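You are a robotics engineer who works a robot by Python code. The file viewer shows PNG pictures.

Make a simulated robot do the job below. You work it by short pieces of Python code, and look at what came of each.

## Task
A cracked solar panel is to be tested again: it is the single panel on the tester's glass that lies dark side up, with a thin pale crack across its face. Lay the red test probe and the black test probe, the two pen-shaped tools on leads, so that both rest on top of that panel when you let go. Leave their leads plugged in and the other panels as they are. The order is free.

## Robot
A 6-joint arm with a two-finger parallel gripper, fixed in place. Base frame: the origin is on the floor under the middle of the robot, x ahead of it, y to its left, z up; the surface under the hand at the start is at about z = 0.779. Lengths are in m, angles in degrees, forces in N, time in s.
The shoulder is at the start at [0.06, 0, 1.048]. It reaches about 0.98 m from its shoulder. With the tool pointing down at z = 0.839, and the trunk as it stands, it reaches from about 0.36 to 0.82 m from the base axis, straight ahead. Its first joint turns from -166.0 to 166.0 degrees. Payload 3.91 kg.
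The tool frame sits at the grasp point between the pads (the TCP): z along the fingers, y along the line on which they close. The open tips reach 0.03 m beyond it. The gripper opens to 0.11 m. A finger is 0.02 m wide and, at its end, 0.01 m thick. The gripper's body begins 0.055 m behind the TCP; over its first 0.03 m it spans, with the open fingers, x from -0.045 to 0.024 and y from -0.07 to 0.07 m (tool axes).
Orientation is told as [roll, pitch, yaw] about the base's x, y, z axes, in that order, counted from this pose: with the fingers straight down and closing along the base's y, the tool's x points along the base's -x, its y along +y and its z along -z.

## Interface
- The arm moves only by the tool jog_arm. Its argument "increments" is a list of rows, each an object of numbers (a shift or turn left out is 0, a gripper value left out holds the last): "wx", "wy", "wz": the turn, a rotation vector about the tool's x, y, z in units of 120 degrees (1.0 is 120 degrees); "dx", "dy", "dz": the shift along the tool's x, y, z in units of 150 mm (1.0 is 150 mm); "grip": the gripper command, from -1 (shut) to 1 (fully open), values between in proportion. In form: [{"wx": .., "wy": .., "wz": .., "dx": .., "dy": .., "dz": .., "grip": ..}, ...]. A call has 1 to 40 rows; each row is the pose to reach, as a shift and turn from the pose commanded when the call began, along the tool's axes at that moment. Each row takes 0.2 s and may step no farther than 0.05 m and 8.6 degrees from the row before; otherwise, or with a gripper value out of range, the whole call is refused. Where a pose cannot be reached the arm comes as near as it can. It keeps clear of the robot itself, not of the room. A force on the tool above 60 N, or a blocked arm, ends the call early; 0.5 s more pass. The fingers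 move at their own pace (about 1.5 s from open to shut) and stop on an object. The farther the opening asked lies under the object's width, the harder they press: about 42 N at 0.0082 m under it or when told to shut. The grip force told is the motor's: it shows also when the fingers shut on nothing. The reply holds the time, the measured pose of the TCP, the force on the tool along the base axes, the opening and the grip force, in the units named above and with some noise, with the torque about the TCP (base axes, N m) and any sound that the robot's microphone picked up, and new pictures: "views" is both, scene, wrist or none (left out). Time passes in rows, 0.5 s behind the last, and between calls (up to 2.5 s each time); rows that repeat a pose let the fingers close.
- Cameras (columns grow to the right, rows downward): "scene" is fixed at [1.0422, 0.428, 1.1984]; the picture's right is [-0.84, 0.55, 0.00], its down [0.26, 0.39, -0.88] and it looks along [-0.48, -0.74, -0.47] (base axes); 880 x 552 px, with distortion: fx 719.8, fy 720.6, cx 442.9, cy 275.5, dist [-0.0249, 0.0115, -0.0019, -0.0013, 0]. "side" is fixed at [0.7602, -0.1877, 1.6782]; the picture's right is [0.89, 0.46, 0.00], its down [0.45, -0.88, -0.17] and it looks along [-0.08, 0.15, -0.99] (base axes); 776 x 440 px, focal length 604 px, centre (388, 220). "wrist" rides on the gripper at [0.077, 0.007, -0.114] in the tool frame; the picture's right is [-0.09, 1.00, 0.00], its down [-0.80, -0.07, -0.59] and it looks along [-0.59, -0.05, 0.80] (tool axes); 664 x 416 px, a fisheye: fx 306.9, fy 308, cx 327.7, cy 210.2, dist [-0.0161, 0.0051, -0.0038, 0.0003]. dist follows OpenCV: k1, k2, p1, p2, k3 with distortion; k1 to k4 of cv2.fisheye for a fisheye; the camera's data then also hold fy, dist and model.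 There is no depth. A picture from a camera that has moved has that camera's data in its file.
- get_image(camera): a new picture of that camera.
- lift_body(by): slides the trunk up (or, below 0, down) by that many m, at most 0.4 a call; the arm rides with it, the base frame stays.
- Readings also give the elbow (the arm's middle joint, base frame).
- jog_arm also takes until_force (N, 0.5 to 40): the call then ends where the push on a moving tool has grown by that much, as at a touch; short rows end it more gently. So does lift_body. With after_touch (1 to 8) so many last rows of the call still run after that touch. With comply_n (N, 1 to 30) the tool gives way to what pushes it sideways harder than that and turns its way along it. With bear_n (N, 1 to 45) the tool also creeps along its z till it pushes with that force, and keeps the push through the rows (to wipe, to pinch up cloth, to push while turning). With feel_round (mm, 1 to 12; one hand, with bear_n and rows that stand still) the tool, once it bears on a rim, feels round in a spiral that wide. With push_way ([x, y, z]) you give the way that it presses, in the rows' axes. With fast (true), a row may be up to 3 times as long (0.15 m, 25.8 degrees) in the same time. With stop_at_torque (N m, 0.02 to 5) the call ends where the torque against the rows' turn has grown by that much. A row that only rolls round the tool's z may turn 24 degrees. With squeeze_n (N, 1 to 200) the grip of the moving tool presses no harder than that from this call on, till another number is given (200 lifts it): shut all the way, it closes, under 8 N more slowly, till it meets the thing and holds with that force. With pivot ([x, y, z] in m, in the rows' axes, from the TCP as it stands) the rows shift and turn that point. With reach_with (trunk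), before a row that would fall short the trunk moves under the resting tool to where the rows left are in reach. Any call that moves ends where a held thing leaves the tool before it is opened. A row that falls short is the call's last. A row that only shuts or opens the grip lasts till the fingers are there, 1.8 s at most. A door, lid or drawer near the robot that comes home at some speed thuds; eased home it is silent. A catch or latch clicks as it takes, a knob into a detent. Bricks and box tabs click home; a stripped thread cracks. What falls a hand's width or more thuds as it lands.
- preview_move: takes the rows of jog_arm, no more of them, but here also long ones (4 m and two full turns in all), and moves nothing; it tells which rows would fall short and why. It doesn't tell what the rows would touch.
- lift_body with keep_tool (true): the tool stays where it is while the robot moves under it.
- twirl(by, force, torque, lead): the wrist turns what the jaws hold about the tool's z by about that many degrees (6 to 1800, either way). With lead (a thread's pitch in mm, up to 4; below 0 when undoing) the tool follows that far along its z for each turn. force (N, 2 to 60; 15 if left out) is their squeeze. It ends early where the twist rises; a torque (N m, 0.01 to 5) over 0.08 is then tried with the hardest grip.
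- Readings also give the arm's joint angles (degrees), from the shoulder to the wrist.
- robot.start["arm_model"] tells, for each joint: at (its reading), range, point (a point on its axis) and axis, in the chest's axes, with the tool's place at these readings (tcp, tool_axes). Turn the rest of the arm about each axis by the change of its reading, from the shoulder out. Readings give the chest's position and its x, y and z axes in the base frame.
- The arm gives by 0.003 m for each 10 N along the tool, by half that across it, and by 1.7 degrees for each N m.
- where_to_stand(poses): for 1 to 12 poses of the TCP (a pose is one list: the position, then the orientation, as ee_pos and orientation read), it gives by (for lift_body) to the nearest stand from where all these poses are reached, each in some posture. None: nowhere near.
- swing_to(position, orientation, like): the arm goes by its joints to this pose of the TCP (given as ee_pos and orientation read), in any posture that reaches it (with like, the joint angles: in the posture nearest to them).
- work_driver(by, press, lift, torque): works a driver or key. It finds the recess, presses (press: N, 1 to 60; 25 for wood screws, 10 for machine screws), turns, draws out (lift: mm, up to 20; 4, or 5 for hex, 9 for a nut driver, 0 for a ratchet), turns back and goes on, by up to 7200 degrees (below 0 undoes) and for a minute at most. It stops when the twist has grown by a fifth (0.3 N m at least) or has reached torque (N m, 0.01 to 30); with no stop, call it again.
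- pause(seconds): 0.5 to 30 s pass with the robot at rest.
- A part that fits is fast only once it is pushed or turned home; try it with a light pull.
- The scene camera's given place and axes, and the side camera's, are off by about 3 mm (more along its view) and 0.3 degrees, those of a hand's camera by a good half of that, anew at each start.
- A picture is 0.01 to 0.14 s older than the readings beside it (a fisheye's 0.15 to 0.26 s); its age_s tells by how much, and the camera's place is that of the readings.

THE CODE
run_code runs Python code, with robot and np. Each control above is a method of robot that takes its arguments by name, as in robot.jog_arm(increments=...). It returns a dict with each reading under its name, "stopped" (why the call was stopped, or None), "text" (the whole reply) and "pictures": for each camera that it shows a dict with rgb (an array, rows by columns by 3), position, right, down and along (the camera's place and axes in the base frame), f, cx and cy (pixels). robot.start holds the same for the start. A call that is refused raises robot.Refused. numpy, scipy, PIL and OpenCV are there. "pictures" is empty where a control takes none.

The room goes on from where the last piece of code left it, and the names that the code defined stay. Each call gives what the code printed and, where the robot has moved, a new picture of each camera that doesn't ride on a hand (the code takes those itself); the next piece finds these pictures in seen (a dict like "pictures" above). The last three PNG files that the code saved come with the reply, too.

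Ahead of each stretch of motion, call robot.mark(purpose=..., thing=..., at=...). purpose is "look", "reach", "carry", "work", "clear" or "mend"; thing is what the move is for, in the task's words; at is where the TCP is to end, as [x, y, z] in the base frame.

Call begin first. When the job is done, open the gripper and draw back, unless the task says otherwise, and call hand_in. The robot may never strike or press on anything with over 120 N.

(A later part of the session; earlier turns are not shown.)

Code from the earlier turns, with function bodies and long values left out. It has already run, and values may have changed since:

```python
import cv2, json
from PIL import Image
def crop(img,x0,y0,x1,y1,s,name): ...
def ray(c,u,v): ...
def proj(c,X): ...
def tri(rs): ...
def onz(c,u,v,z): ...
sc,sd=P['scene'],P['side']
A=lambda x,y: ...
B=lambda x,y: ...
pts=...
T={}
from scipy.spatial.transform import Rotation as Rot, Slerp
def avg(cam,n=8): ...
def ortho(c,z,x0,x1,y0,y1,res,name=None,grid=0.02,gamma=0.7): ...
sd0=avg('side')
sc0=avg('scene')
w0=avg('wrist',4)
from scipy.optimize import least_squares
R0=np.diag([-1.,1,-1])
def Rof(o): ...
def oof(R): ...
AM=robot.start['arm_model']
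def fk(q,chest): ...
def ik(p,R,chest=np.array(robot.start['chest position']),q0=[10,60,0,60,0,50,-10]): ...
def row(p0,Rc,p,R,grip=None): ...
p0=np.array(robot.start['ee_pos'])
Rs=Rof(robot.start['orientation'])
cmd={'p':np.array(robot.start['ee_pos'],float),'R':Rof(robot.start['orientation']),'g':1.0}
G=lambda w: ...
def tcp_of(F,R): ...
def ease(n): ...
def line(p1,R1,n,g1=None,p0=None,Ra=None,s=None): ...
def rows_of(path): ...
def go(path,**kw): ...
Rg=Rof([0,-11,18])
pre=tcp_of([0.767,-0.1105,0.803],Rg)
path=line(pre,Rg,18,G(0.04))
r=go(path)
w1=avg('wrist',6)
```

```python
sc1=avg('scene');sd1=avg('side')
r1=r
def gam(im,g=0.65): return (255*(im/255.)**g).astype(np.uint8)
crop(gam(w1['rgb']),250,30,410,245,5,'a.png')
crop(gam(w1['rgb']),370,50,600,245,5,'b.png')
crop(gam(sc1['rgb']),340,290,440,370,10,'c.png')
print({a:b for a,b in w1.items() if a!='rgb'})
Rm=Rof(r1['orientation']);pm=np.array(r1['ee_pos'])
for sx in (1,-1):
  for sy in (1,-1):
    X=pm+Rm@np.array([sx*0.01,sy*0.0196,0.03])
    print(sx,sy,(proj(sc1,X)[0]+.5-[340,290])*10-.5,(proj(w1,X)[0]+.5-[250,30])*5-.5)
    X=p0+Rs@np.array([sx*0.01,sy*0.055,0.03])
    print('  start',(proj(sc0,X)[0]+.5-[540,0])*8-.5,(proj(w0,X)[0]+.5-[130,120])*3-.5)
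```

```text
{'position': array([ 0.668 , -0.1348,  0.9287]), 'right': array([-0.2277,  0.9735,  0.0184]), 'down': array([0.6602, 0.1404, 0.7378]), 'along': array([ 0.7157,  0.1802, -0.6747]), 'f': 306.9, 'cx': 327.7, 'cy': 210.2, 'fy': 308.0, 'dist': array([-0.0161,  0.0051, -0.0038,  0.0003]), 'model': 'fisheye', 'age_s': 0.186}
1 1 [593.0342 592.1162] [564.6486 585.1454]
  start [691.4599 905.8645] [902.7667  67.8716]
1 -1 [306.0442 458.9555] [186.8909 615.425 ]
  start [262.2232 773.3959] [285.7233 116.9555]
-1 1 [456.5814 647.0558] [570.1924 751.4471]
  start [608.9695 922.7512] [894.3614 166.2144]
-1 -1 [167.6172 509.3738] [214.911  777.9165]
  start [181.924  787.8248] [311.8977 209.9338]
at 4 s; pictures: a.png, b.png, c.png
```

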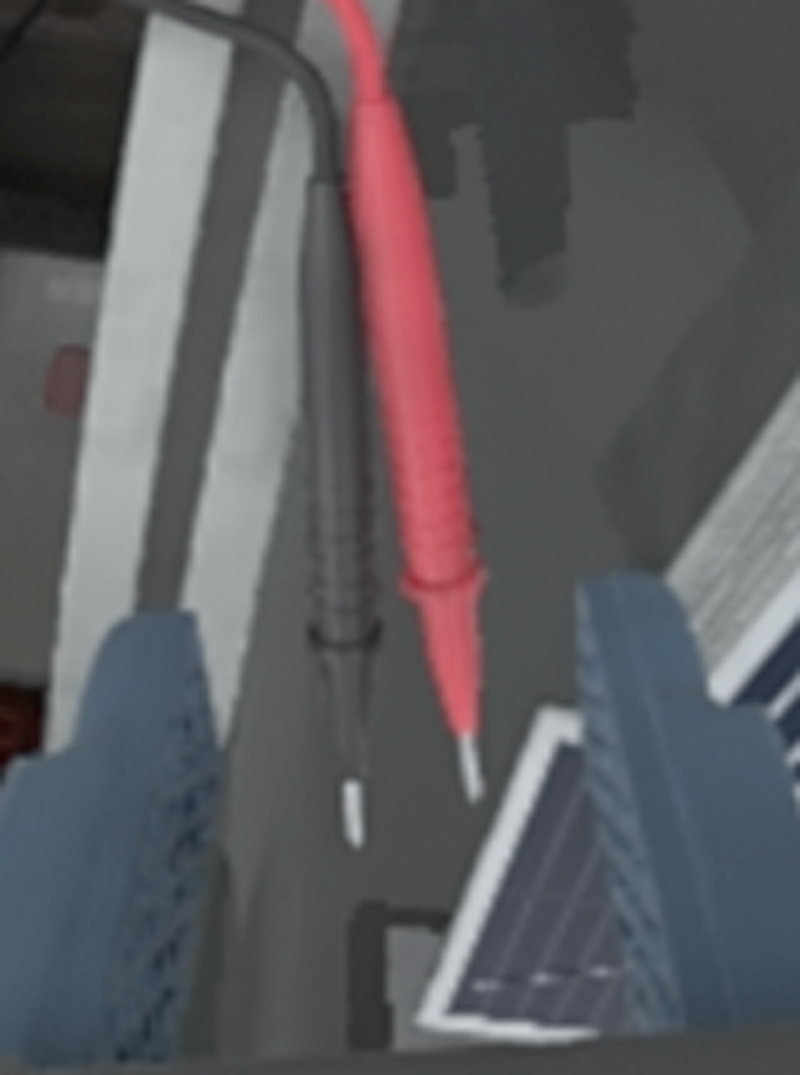

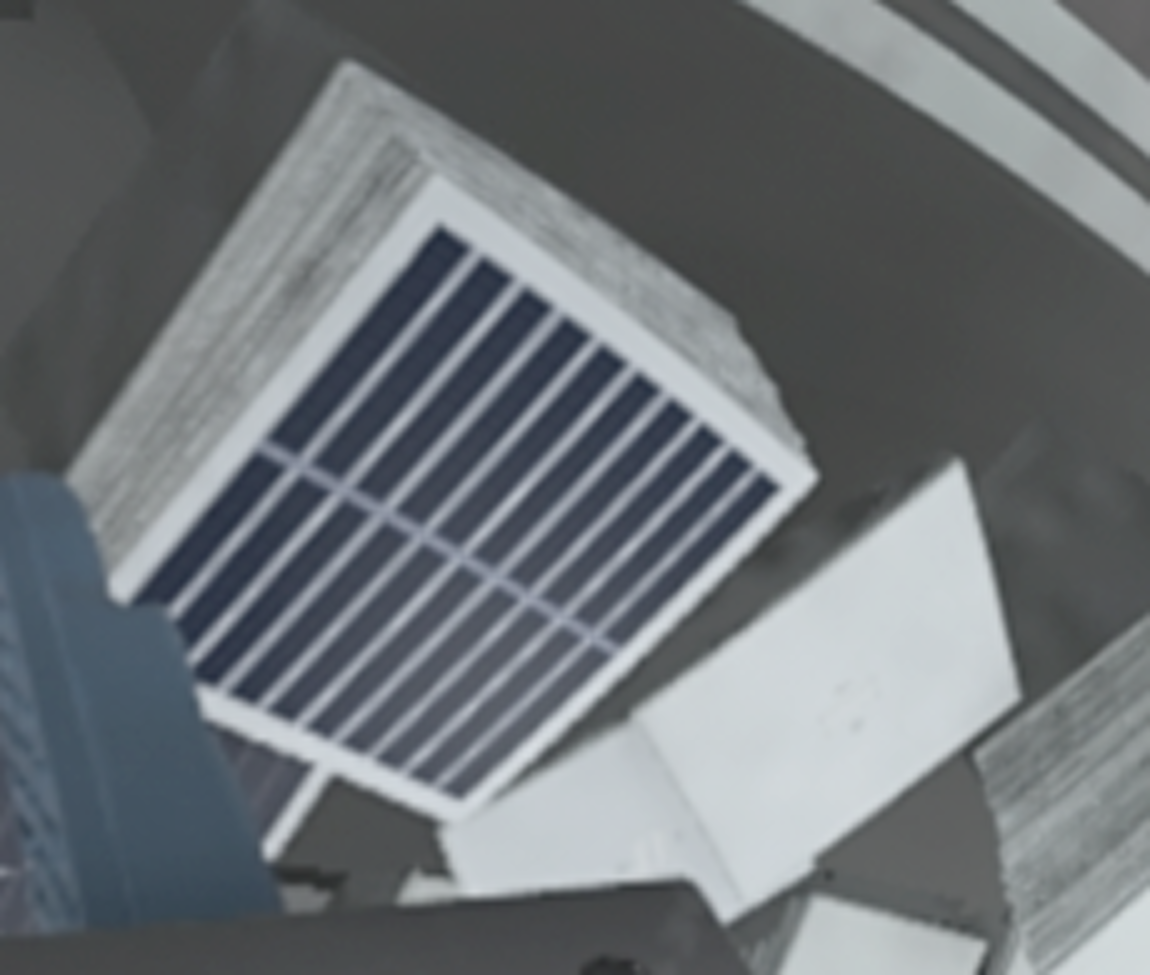

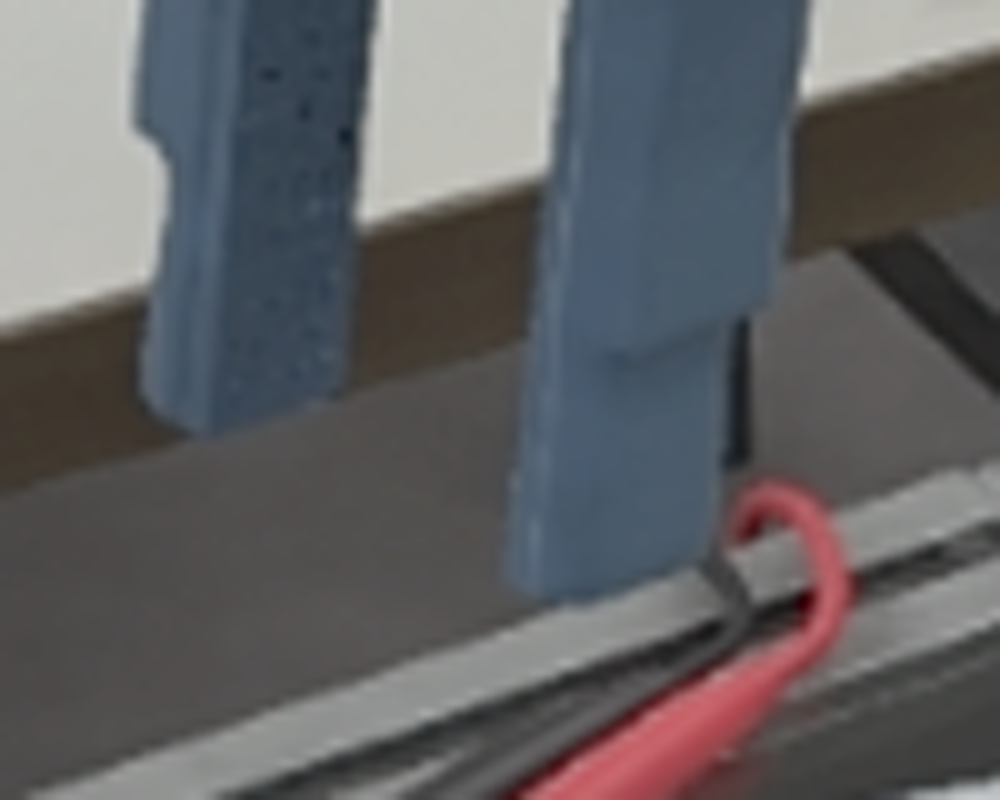

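```python
def C(x0,y0,s): return lambda x,y:(x0+(x+.5)/s-.5,y0+(y+.5)/s-.5)
WA=C(250,30,5);WB=C(370,50,5);SC=C(340,290,10);S0=C(540,0,8);W0=C(130,120,3);A9=C(310,325,9);B9=C(345,255,9)
obs=[]
for k,(a,b) in pts.items():
    if k in('red_tail','blk_tail'): continue
    obs+= [(k,'sc',A(*a)),(k,'sd',B(*b))]
obs+=[('pan_a','w1',WA(541,708)),('pan_b','w1',WA(415,1026)),('red_tip','w1',WA(476,801)),('red_nose','w1',WA(465,735)),('red_ring','w1',WA(444,574)),
('blk_tip','w1',WA(355,847)),('blk_nose','w1',WA(351,780)),('blk_ring','w1',WA(344,629)),('st_d','w1',WB(436,174)),('st_c','w1',WB(820,476)),('st_b','w1',WB(457,826)),('pan_c','w1',WB(268,862))]
known=[]
for (sx,sy),a,b in (((-1,-1),(205,437),(220,760)),((1,-1),(343,396),(192,611)),((-1,1),(503,580),None),((1,1),None,(577,577))):
    X=pm+Rm@np.array([sx*0.01,sy*0.0198,0.03])
    if a: known.append((X,'sc',SC(*a)))
    if b: known.append((X,'w1',WA(*b)))
for (sx,sy),a,b in (((-1,-1),(200,750),(314,203)),((1,-1),(280,736),(290,117)),((-1,1),(636,884),(895,160)),((1,1),None,(903,68))):
    X=p0+Rs@np.array([sx*0.01,sy*0.055,0.03])
    if a: known.append((X,'sc',S0(*a)))
    if b: known.append((X,'w0',W0(*b)))
def adj(c,d):
    c=dict(c);R=np.array([c['right'],c['down'],c['along']]).T
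    c['position']=np.array(c['position'])+R@d[:3]
    R=R@Rot.from_rotvec(d[3:]).as_matrix()
    c['right'],c['down'],c['along']=R.T;return c
names=sorted({o[0] for o in obs})
def cams(x): return {'sc':adj(sc,x[:6]),'sd':adj(sd,x[6:12]),'w1':adj(w1,x[12:18]),'w0':adj(w0,x[12:18])}
sg=np.r_[[.003,.003,.006],[np.radians(.3)]*3]
def res(x):
    cs=cams(x);X=dict(zip(names,x[18:].reshape(-1,3)));o=[]
    for k,c,uv in obs: o+=list((proj(cs[c],X[k])[0]-uv)/0.5)
    for Y,c,uv in known: o+=list((proj(cs[c],Y)[0]-uv)/(1.0 if c=='sc' else 1.5))
    o+=list(x[:6]/sg)+list(x[6:12]/sg)+list(x[12:18]/sg/0.6)
    return np.array(o)
x0=np.r_[np.zeros(18),np.concatenate([T[k] for k in names])]
s=least_squares(res,x0,x_scale=1e-3)
xs=s.x;print(np.sqrt(np.mean(s.fun**2)),xs[:18].reshape(3,6))
T2=dict(zip(names,xs[18:].reshape(-1,3)))
for k in names: print(k,T2[k])
fix=lambda c,n:adj(c,{'scene':xs[:6],'side':xs[6:12],'wrist':xs[12:18]}[n])
cs=cams(xs)
zp=T2['red_ring'][2]
ortho(cs['w1'],zp,0.69,0.85,-0.17,-0.06,0.00014,'a.png',grid=0.01,gamma=0.55)
# black plug, and lead bends
print('plug',tri([ray(cs['w1'],477/2,187/2),ray(cs['sd'],*B(545,988))]))
print('blk lead edge',tri([ray(cs['w1'],520/2,43/2),ray(cs['sd'],*B9(215,375))]))
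print('red lead edge',tri([ray(cs['w1'],527/2,3/2),ray(cs['sd'],*B9(138,345))]))
crop(gam(w1['rgb'],0.45),190,0,340,120,7,'b.png')
crop(gam(sc1['rgb'],0.5),0,300,480,552,2.5,'c.png')
```

```text
3.085023484659833 [[ 0.0035  0.0059 -0.0061 -0.0005 -0.0098 -0.0022]
 [ 0.0034  0.0001  0.0068 -0.0006 -0.0031  0.0027]
 [ 0.0016 -0.002  -0.0027 -0.0188 -0.0137  0.0165]]
blk_nose [ 0.8273 -0.1015  0.7564]
blk_ring [ 0.8003 -0.1083  0.7547]
blk_tip [ 0.8425 -0.0977  0.7558]
fr2 [ 0.6528 -0.1217  0.7522]
fr3 [ 0.679  -0.1479  0.7509]
frame_in [ 0.6791 -0.1217  0.7508]
frame_out [ 0.6531 -0.1483  0.7513]
pan_a [ 0.8113 -0.0748  0.7517]
pan_b [ 0.8914 -0.0753  0.7518]
pan_c [0.8841 0.0073 0.7436]
pan_d [0.8105 0.0055 0.7511]
red_nose [ 0.8138 -0.0865  0.7574]
red_ring [ 0.7866 -0.0968  0.7564]
red_tip [ 0.8274 -0.0813  0.7572]
st_a [ 0.7882 -0.0694  0.7839]
st_b [0.8078 0.0079 0.785 ]
st_c [0.7309 0.027  0.7855]
st_d [ 0.7116 -0.0505  0.7851]
plug (array([ 0.8234, -0.1916,  0.6348]), [0.00031692014402304755, 0.00031692014402301465])
blk lead edge (array([ 0.7142, -0.1624,  0.736 ]), [0.0008343092236274743, 0.0008343092236275292])
red lead edge (array([ 0.7006, -0.1631,  0.7337]), [0.0018044189827944156, 0.0018044189827945024])
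at 4 s; pictures: a.png, b.png, c.png
```

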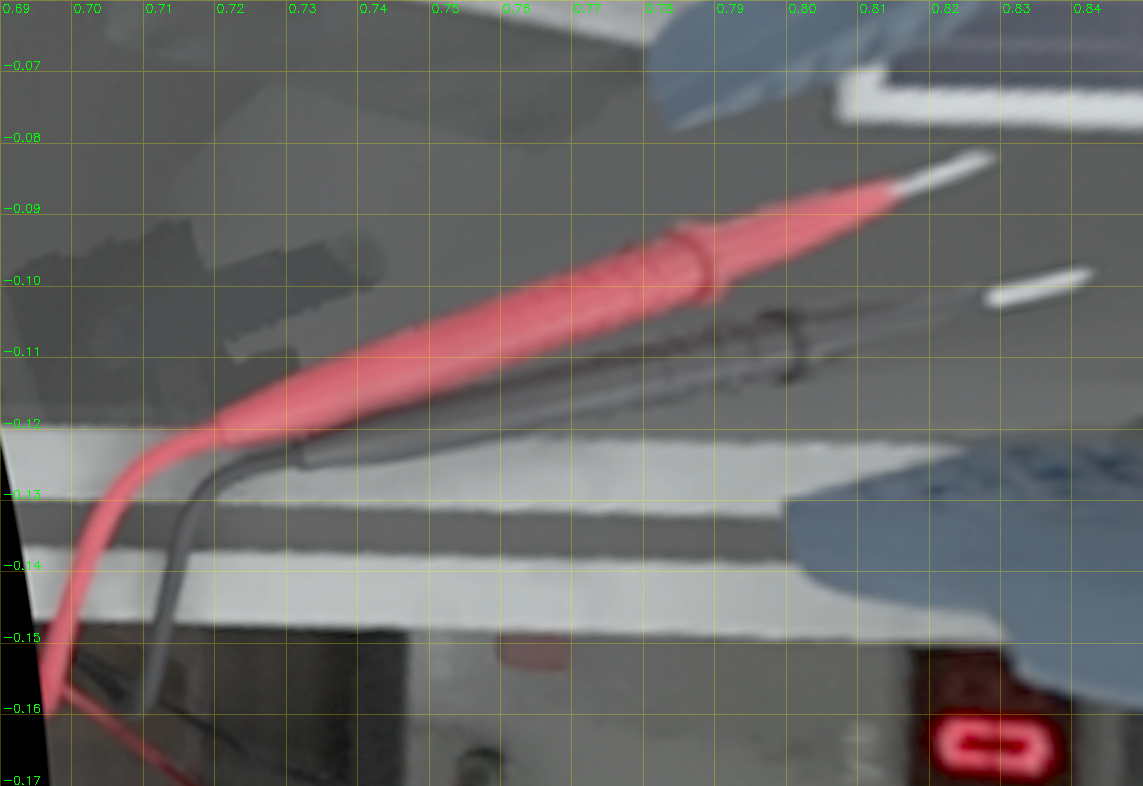

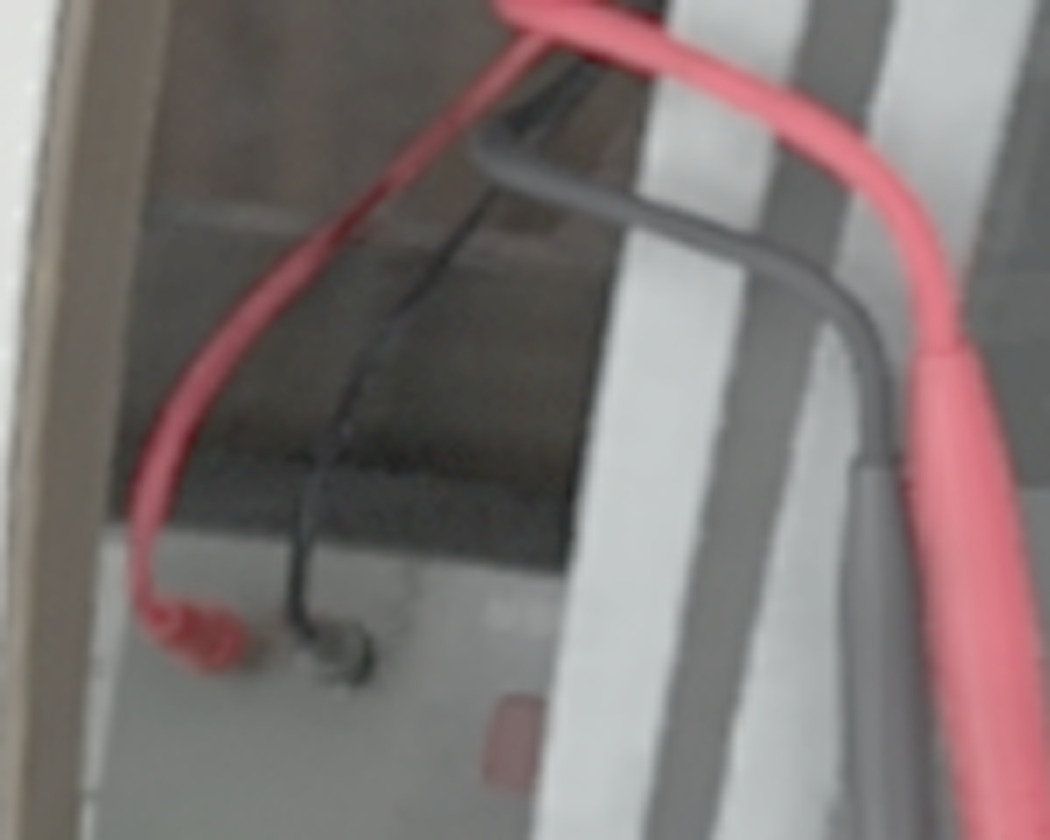

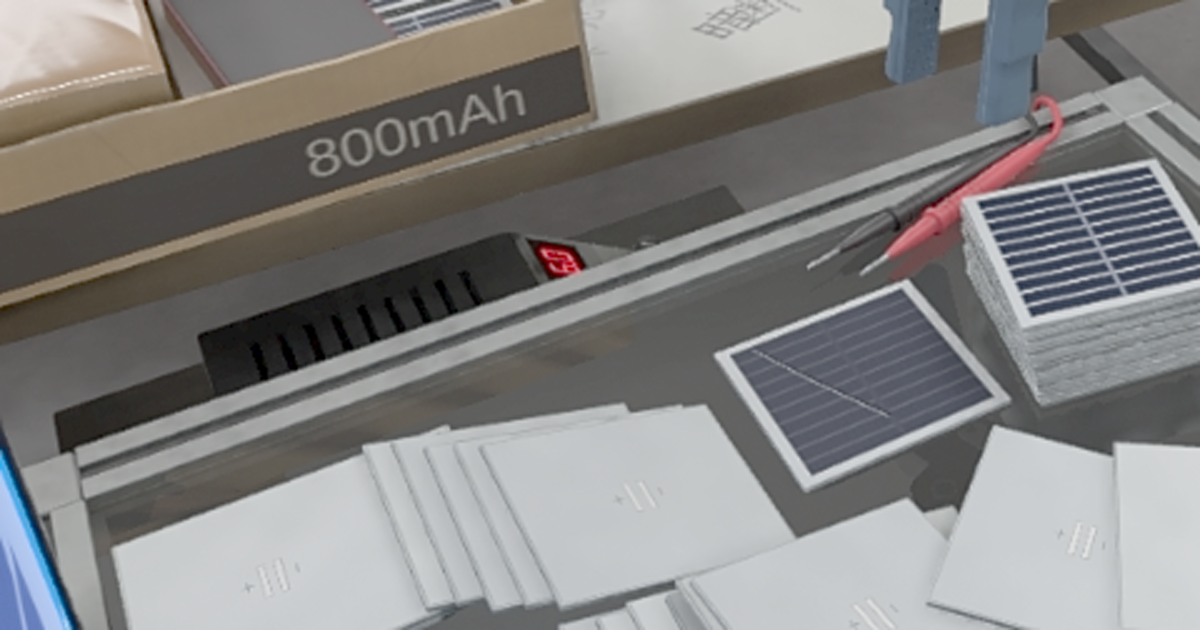

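```python
obs=[o for o in obs if not(o[0]=='pan_c' and o[1]=='w1')]
s=least_squares(res,x0,x_scale=1e-3,loss='soft_l1')
xs=s.x;print(np.sqrt(np.mean(s.fun**2)),xs[:18].reshape(3,6))
print(np.round(s.fun[2*len(obs)-22:],1))
T2=dict(zip(names,xs[18:].reshape(-1,3)))
for k in names: print(k,T2[k])
cs=cams(xs)
zp=(T2['red_ring'][2]+T2['blk_ring'][2])/2
ortho(cs['w1'],zp,0.69,0.85,-0.17,-0.06,0.00014,'a.png',grid=0.01,gamma=0.55)
print('red tail',onz(cs['w1'],*WA(373,98),zp),'blk tail',onz(cs['w1'],*WA(328,181),zp))
print('stack foot',onz(cs['w1'],*WB(346,60),0.751), tri([ray(cs['w1'],*WB(735,318)),ray(cs['sc'],*A(1136,597))]))
S2=C(0,300,2.5)
sdc=fix(sd0,'side')
def od(x,y): return proj(sd0,[0.64+x*0.0003,0.06-y*0.0003,0.762])[0]
print('white corner',tri([ray(cs['sc'],*S2(706,406)),ray(cs['sd'],*od(871,372))]))
print('white corner2',tri([ray(cs['sc'],*S2(996,426)),ray(cs['sd'],*od(628,119))]))
```

```text
0.5038573843234986 [[-0.0025  0.003  -0.0036 -0.0046 -0.0013 -0.0015]
 [-0.0001 -0.0002  0.0044 -0.0006  0.      0.0056]
 [-0.0008  0.001  -0.0015 -0.0007  0.0012 -0.0014]]
[-0.1  0.4  0.4 -0.6 -0.1  0.2  0.3 -0.3 -0.4  0.4 -0.   0.  -0.  -0.3
 -0.6  0.5 -0.1 -0.4  0.   0.2  0.8 -0.1 -0.1  0.3  0.   1.2 -0.1 -0.5
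  0.2 -0.4 -0.8 -0.2 -0.8  0.1  0.4 -0.1  0.7  0.3  0.4 -0.1  0.4 -1.2
 -0.8 -0.  -0.1  0.4  0.  -0.8 -0.8  1.  -0.6 -0.9 -0.3 -0.3 -0.  -0.1
  0.7 -0.1  0.   1.1 -0.4  0.5 -0.4 -0.2  0.4 -0.4]
blk_nose [ 0.8264 -0.1013  0.7563]
blk_ring [ 0.7995 -0.1084  0.7547]
blk_tip [ 0.8415 -0.0974  0.7556]
fr2 [ 0.6518 -0.1219  0.7513]
fr3 [ 0.6779 -0.1481  0.7502]
frame_in [ 0.6782 -0.1219  0.7502]
frame_out [ 0.6519 -0.1483  0.7504]
pan_a [ 0.8102 -0.075   0.7512]
pan_b [ 0.8901 -0.075   0.7513]
pan_c [0.8897 0.0047 0.7514]
pan_d [0.8107 0.0049 0.7519]
red_nose [ 0.813  -0.0866  0.757 ]
red_ring [ 0.7858 -0.0972  0.7563]
red_tip [ 0.8264 -0.0813  0.7568]
st_a [ 0.7878 -0.0699  0.7841]
st_b [0.8064 0.0072 0.784 ]
st_c [0.7293 0.0259 0.7844]
st_d [ 0.7109 -0.0515  0.7843]
red tail [ 0.7212 -0.1219  0.7555] blk tail [ 0.7328 -0.1247  0.7555]
stack foot [ 0.7102 -0.051   0.751 ] (array([0.7241, 0.0271, 0.7503]), [0.00017920194077631967, 0.00017920194077619879])
white corner (array([ 0.9024, -0.0517,  0.7507]), [0.00032880632747981026, 0.00032880632747983785])
white corner2 (array([0.8276, 0.023 , 0.762 ]), [0.0006759797244234415, 0.0006759797244234988])
at 4 s; pictures: a.png
```

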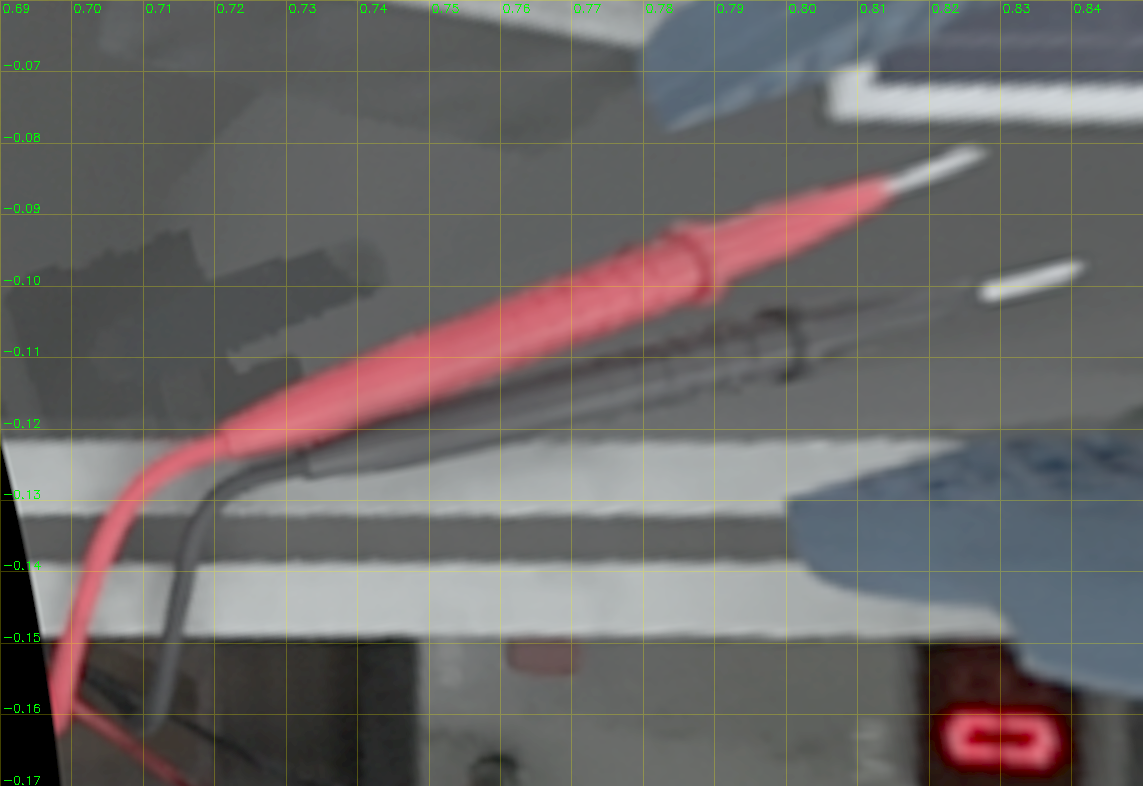

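```python
W7=C(190,0,7)
crop(gam(sd0['rgb'],0.45),350,275,440,350,12,'a.png')
blkw=[(600,60),(560,110),(495,200),(440,270),(380,340),(335,440),(305,520),(295,600),(315,640)]
redw=[(550,35),(480,100),(400,180),(320,255),(240,325),(175,420),(142,510),(143,590),(165,625)]
im=cv2.resize(gam(sd0['rgb'],0.45)[275:350,350:440],None,fx=12,fy=12,interpolation=cv2.INTER_CUBIC)
for i,q in enumerate(blkw):
    for z in np.arange(0.50,0.74,0.02):
        u=(proj(cs['sd'],onz(cs['w1'],*W7(*q),z))[0]+.5-[350,275])*12-.5
        cv2.circle(im,tuple(int(v) for v in u),2,(0,255,0) if abs(z-0.6)>1e-3 else (255,255,0),-1)
        if abs(z-0.6)<1e-3: cv2.putText(im,str(i),tuple(int(v) for v in u),0,0.5,(255,255,0),1)
Image.fromarray(im).save('b.png')
crop(gam(w0['rgb'],0.45),440,80,664,300,4,'c.png')
```

```text
at 4 s; pictures: a.png, b.png, c.png
```

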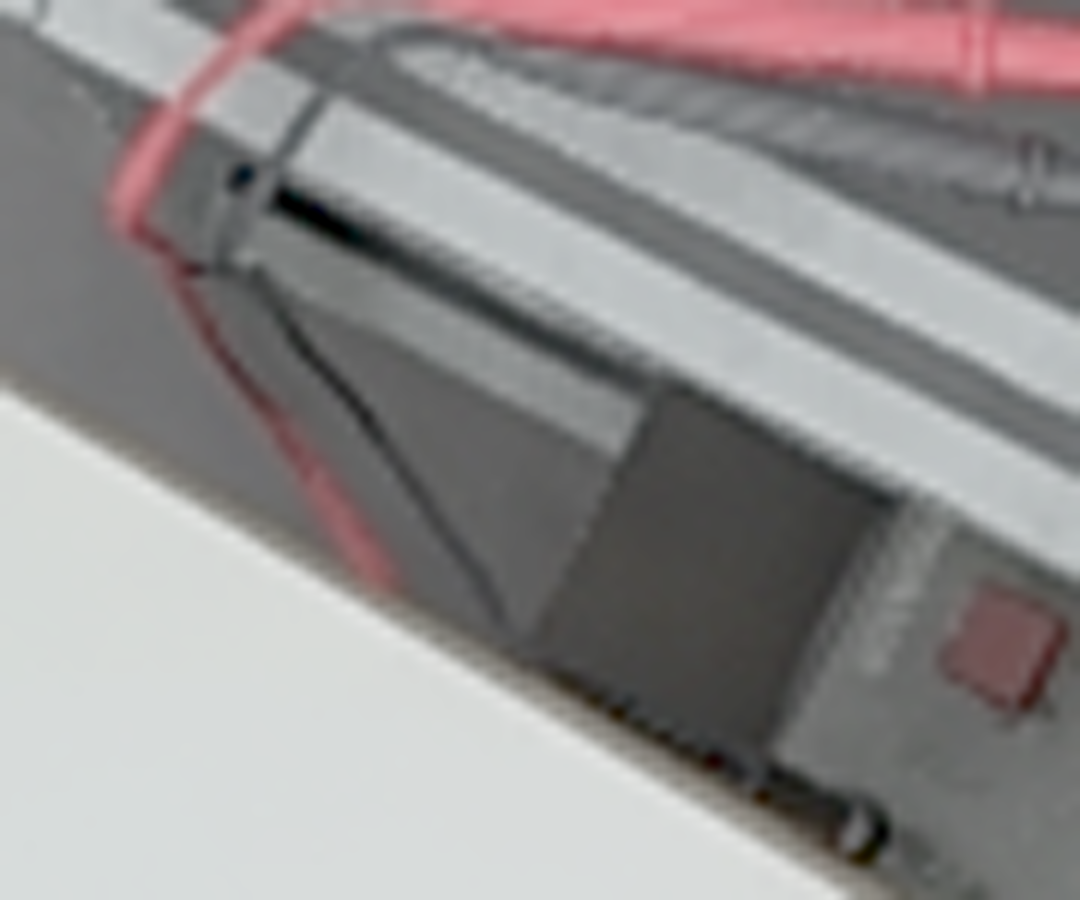

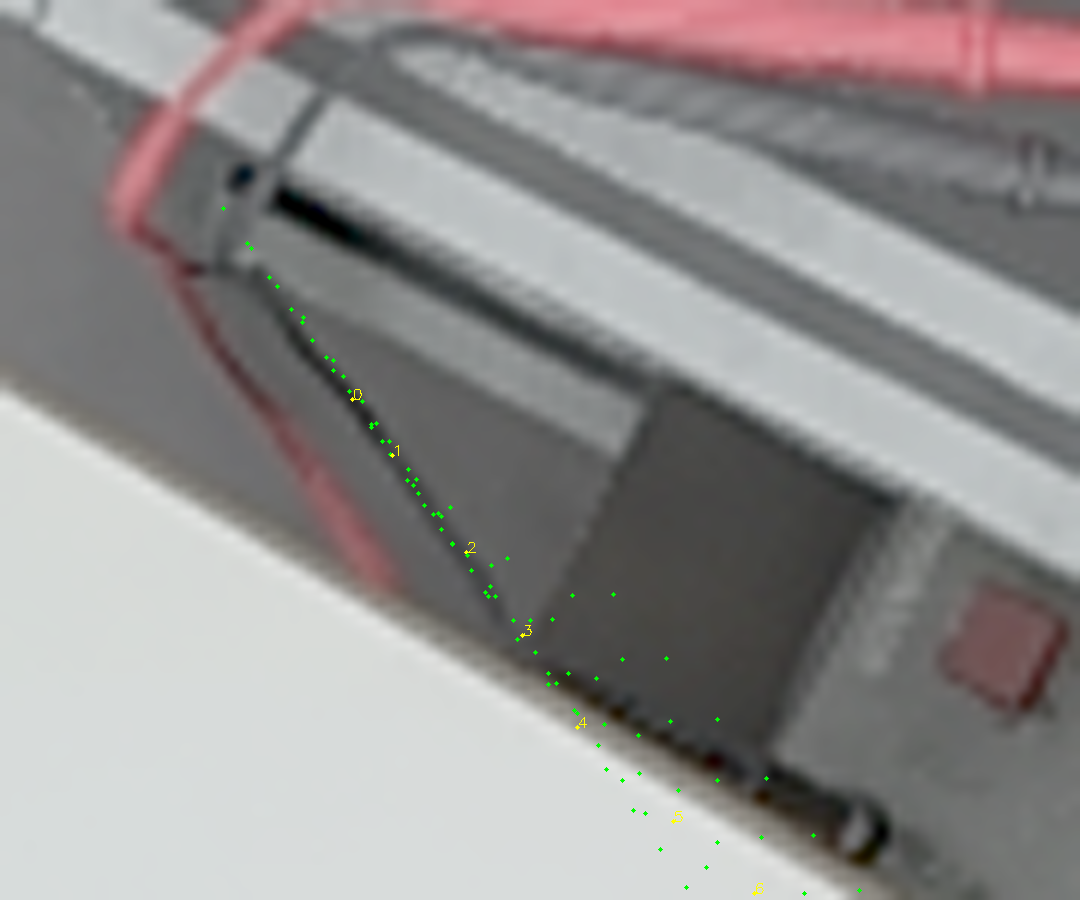

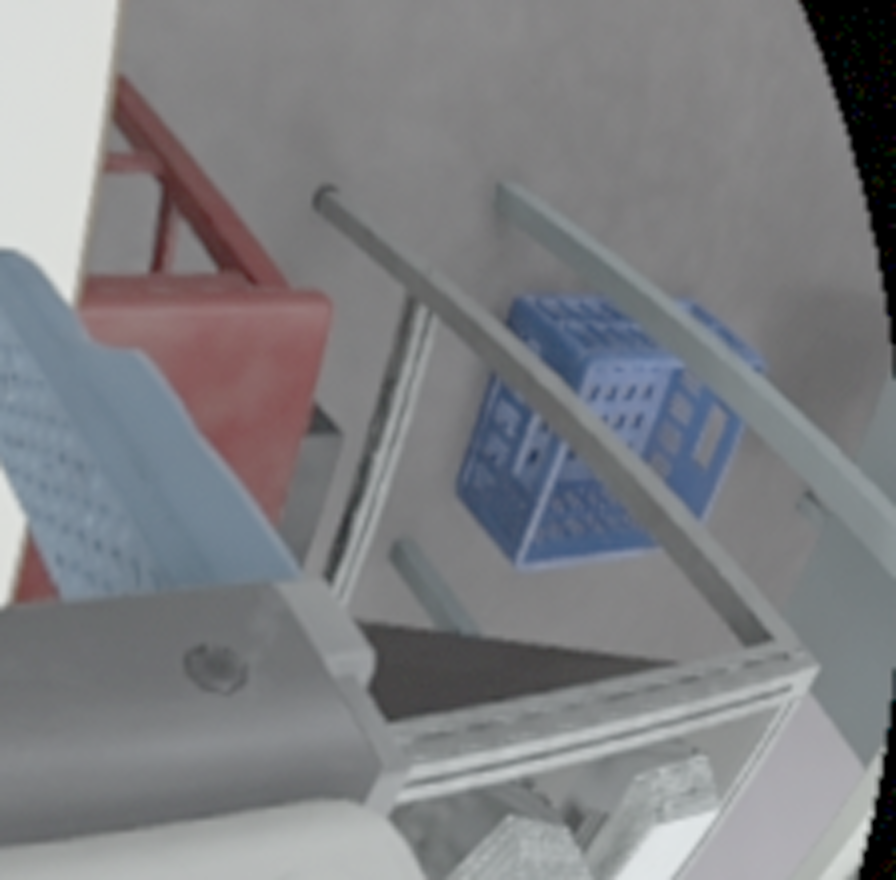

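```python
Rg=Rof([0,-8,17.6])
Fg=np.array([0.7715,-0.1089,0.7522])
pg=tcp_of(Fg,Rg)
for yaw,F in ((45,[0.843,-0.040,0.7545]),(50,[0.843,-0.040,0.7545]),(50,[0.843,-0.040,0.775]),(55,[0.846,-0.040,0.7545])):
    Rp=Rof([0,-8,yaw]);print(yaw,ik(tcp_of(F,Rp),Rp),robot.preview_move(increments=[row(cmd['p'],cmd['R'],tcp_of(F,Rp),Rp)])['text'])
robot.mark(purpose='reach',thing='red and black test probes',at=[float(v) for v in pg])
path=line(pg,Rg,8)
path=[(p,R,G(0.033)) for p,R,_ in path]
r=go(path)
def look(name_box=(290,320,470,470)):
    global wN,scN
    wN=fix(avg('wrist',5),'wrist');scN=fix(avg('scene',5),'scene')
    crop(gam(wN['rgb']),200,0,460,250,4,'a.png')
    crop(gam(scN['rgb']),*name_box,6,'b.png')
look()
```

```text
45 (array([  4.7,  80.5,  -0. ,  29.2,   6.7,  65.2, -52.3]), 0.0) every row is in reach
50 (array([  4.9,  81.6,   0. ,  27. ,   7.1,  67. , -57.4]), 0.0) every row is in reach
50 (array([  4.9,  79.4,  -0. ,  28.4,   7.1,  67.7, -57.3]), 0.0) every row is in reach
55 (array([  5. ,  85.3,  -0. ,  19.3,   7.3,  71.6, -62. ]), 0.0) every row is in reach
t: 6.0
ee_pos: [0.7683, -0.1114, 0.7815]
orientation: [-0.2, -7.8, 17.8]
contact_force: [0.5, -0.4, 1.2]
torque: [-0.04, -0.06, -0.01]
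grip_width: 0.033
gripper_force: 0.6
joint angles: [9.9, 64.6, 0.0, 63.7, 5.2, 44.7, -31.1]
elbow: [0.4316, -0.0649, 1.1841]
joints allow a turn about the tool's z of: [200.0, -140.0]
trunk travel left (down, up): [-0.473, 0.137]
chest position: [0.0011, -0.0003, 1.0482]
chest axes: [[1.0, -0.0001, -0.0002], [0.0001, 1.0, 0.0], [0.0002, 0.0, 1.0]]
at 6 s; pictures: scene, side, a.png, b.png
```

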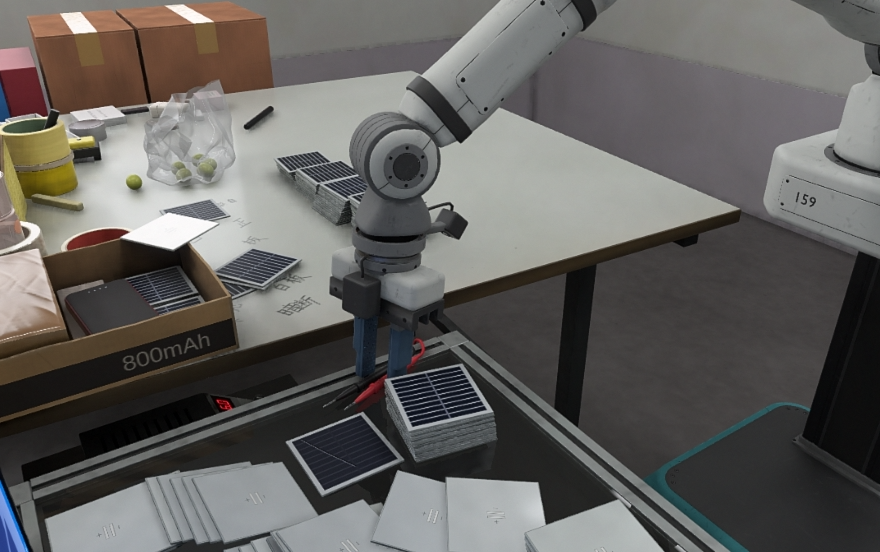

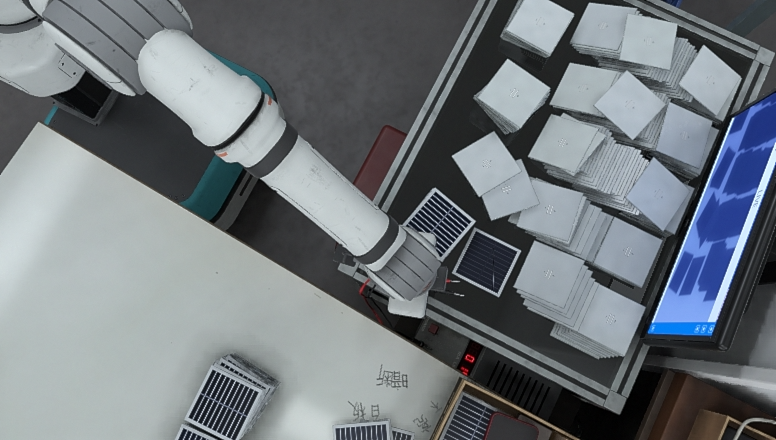

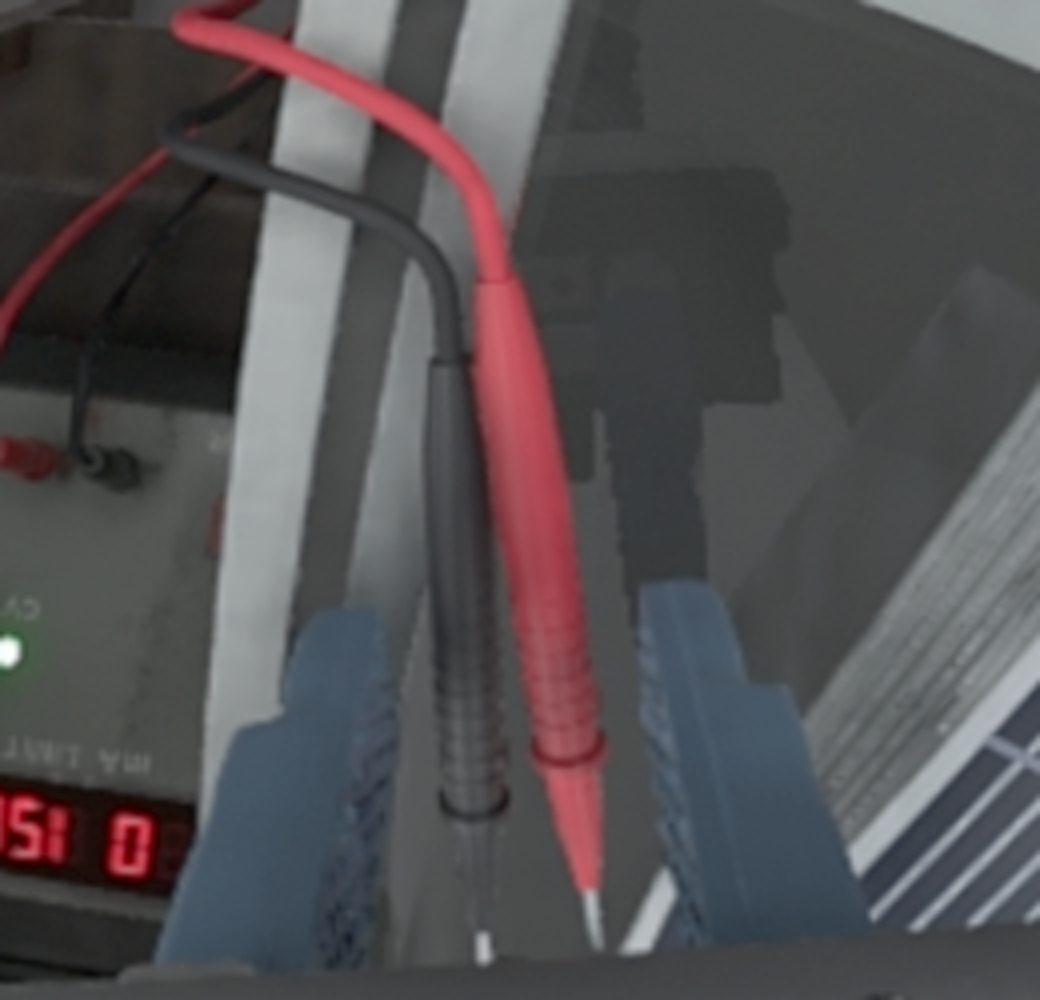

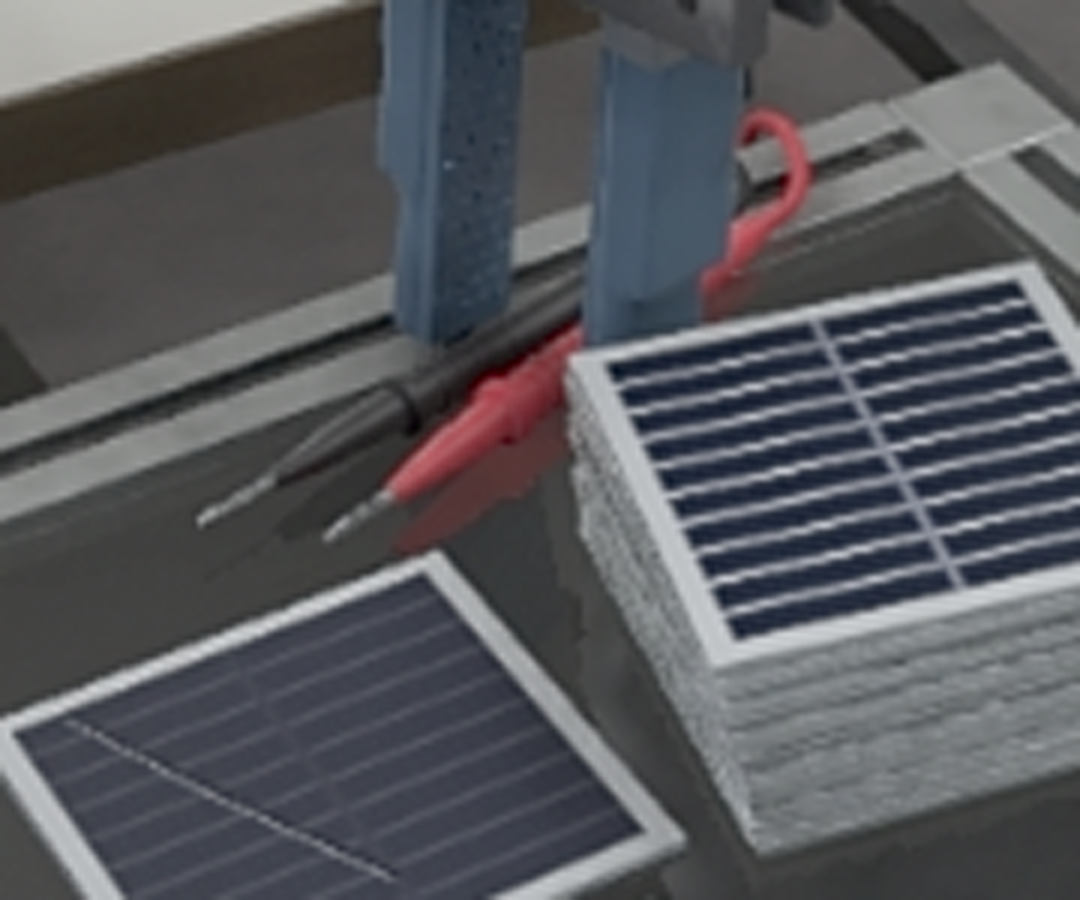

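```python
r=go([(cmd['p'],cmd['R'],-1.0)],squeeze_n=12)
look()
```

```text
t: 11.2
ee_pos: [0.7679, -0.1112, 0.7814]
orientation: [-0.2, -7.8, 17.9]
contact_force: [0.7, -1.1, 1.5]
mean force: [0.13, -0.53, 1.0]
torque: [-0.03, 0.0, -0.03]
grip_width: 0.0179
gripper_force: 9.7
joint angles: [9.8, 64.6, 0.0, 63.8, 4.8, 44.6, -30.9]
elbow: [0.4321, -0.0641, 1.1858]
joints allow a turn about the tool's z of: [200.0, -140.0]
trunk travel left (down, up): [-0.473, 0.137]
chest position: [0.001, -0.0003, 1.0482]
chest axes: [[1.0, -0.0001, -0.0002], [0.0001, 1.0, 0.0], [0.0002, 0.0, 1.0]]
at 12 s; pictures: scene, side, a.png, b.png
```

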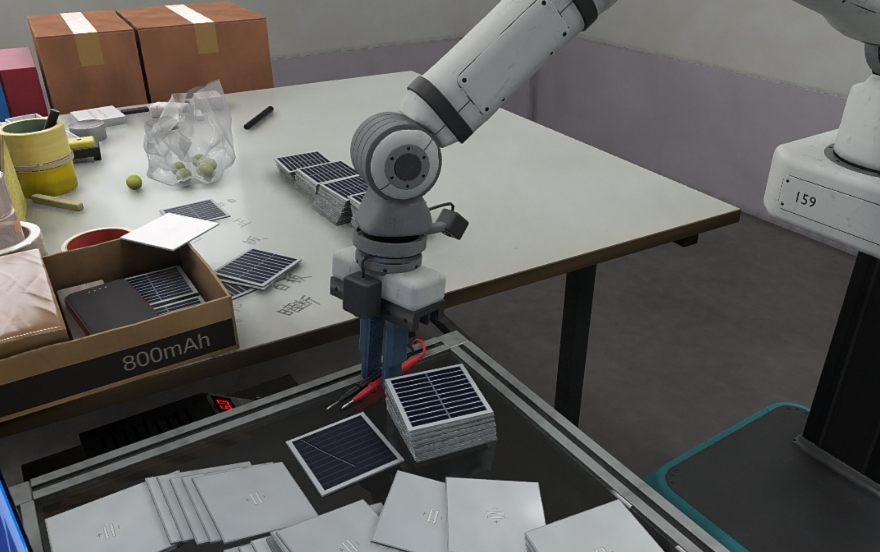

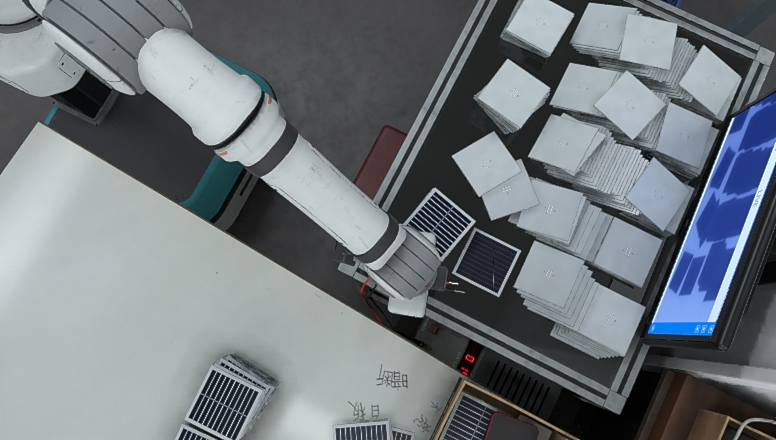

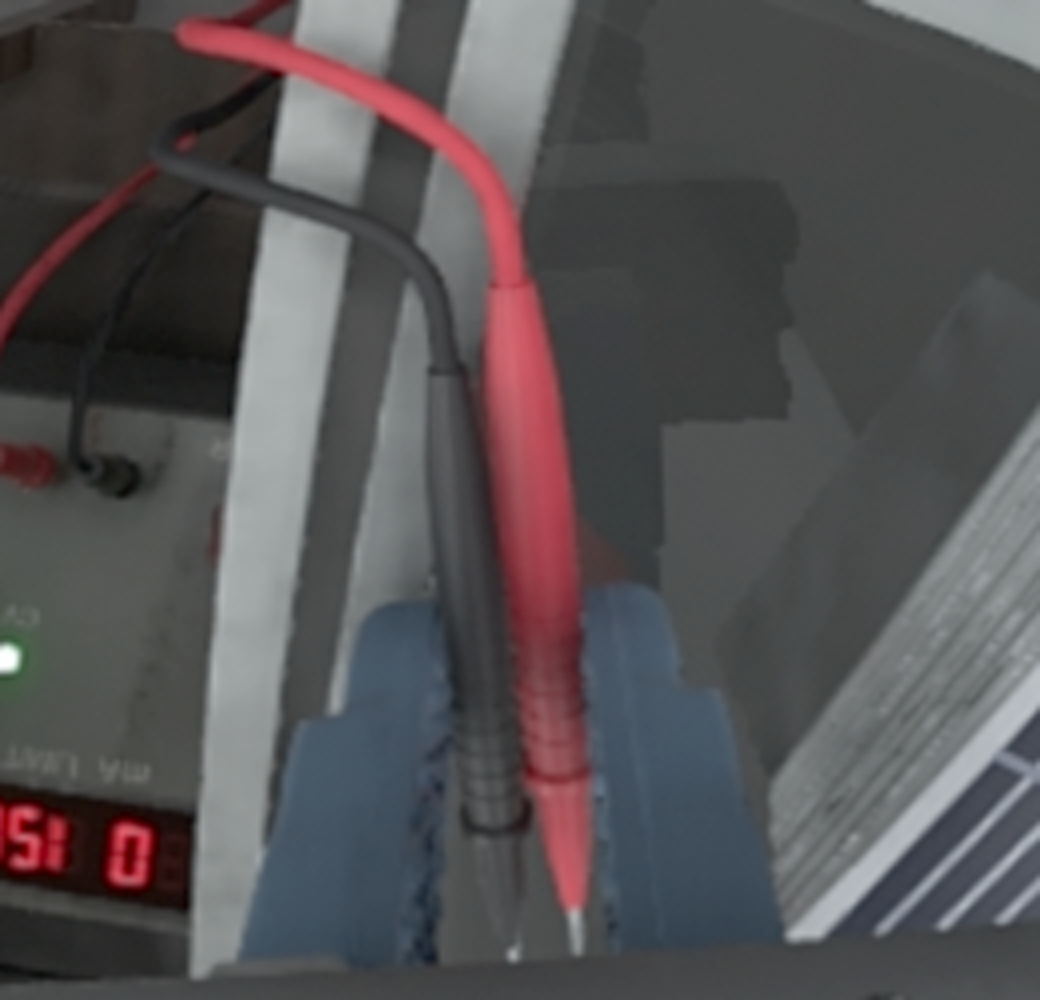

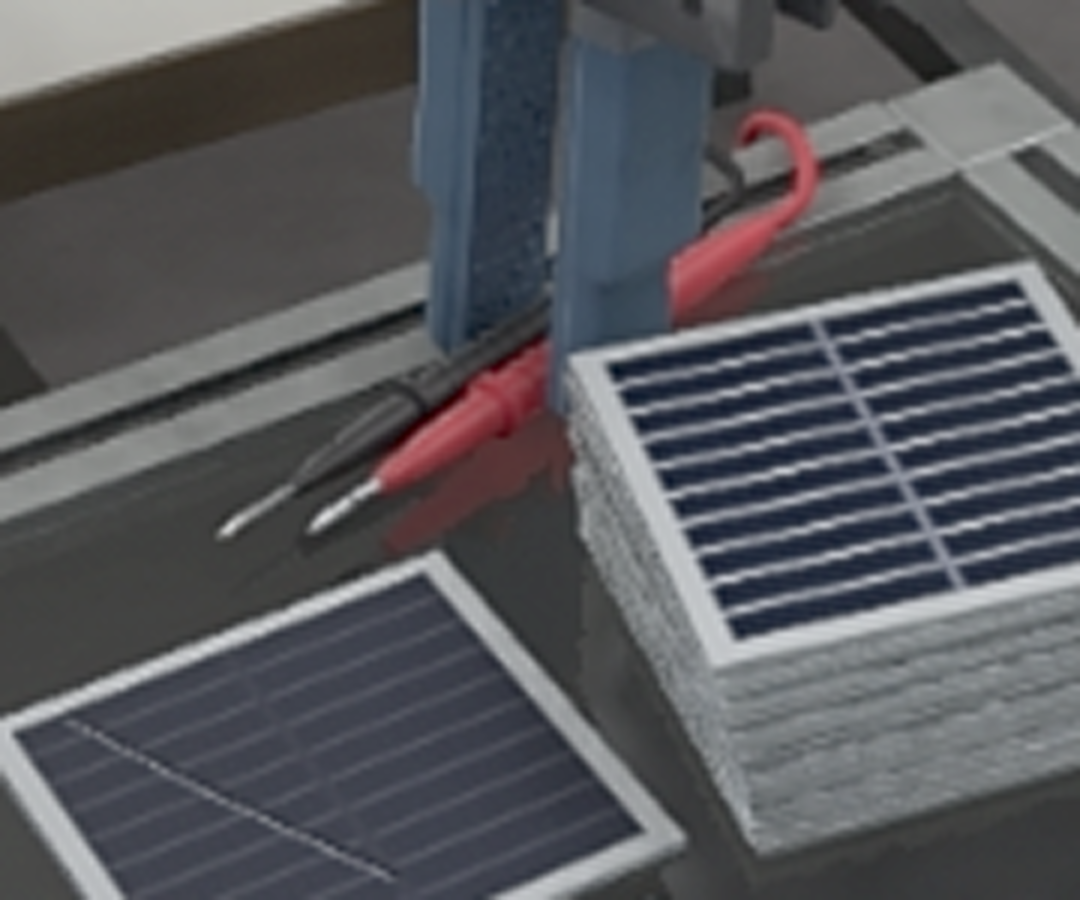

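```python
wG=wN
Fp=np.array([0.845,-0.040,0.7555]);yawp=47
n=20;path=[];clr=[]
stack=np.array([T2[k][:2] for k in('st_a','st_b','st_c','st_d')],np.float32)*1000
sm=lambda t:(lambda c:c*c*(3-2*c))(np.clip(t,0,1))
for i in range(1,n+1):
    t=i/n;u=sm((t-0.08)/0.82)
    xy=(1-u)**2*Fg[:2]+2*u*(1-u)*np.array([0.828,-0.097])+u*u*Fp[:2]
    z=Fg[2]+0.016*sm(t/0.25)-(Fg[2]+0.016-Fp[2])*sm((t-0.68)/0.32)
    yaw=17.6+(yawp-17.6)*u
    R=Rof([0,-8,yaw]);path.append((tcp_of([*xy,z],R),R,None))
    a=np.array([np.cos(np.radians(yaw)),np.sin(np.radians(yaw))]);b=np.array([-a[1],a[0]])
    Q=[xy+a*s_+b*0.024 for s_ in np.linspace(-.015,.01,6)]+[xy+a*s_+b*0.009 for s_ in np.linspace(-.07,.06,27)]
    clr.append(min(-cv2.pointPolygonTest(stack,tuple(map(float,q*1000)),True) for q in Q))
print(np.round(clr))
pv=robot.preview_move(increments=rows_of(path))['text'];print(pv)
if min(clr)>8 and 'every row' in pv:
    robot.mark(purpose='carry',thing='red and black test probes',at=[float(v) for v in path[-1][0]])
    r=go(path)
    look((260,340,450,505))
```

```text
[16. 16. 15. 13. 10.  8.  7.  7.  6.  6. 11. 14. 17. 16. 14. 13. 13. 12.
 12. 12.]
every row is in reach
at 14 s; pictures: scene, side
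```

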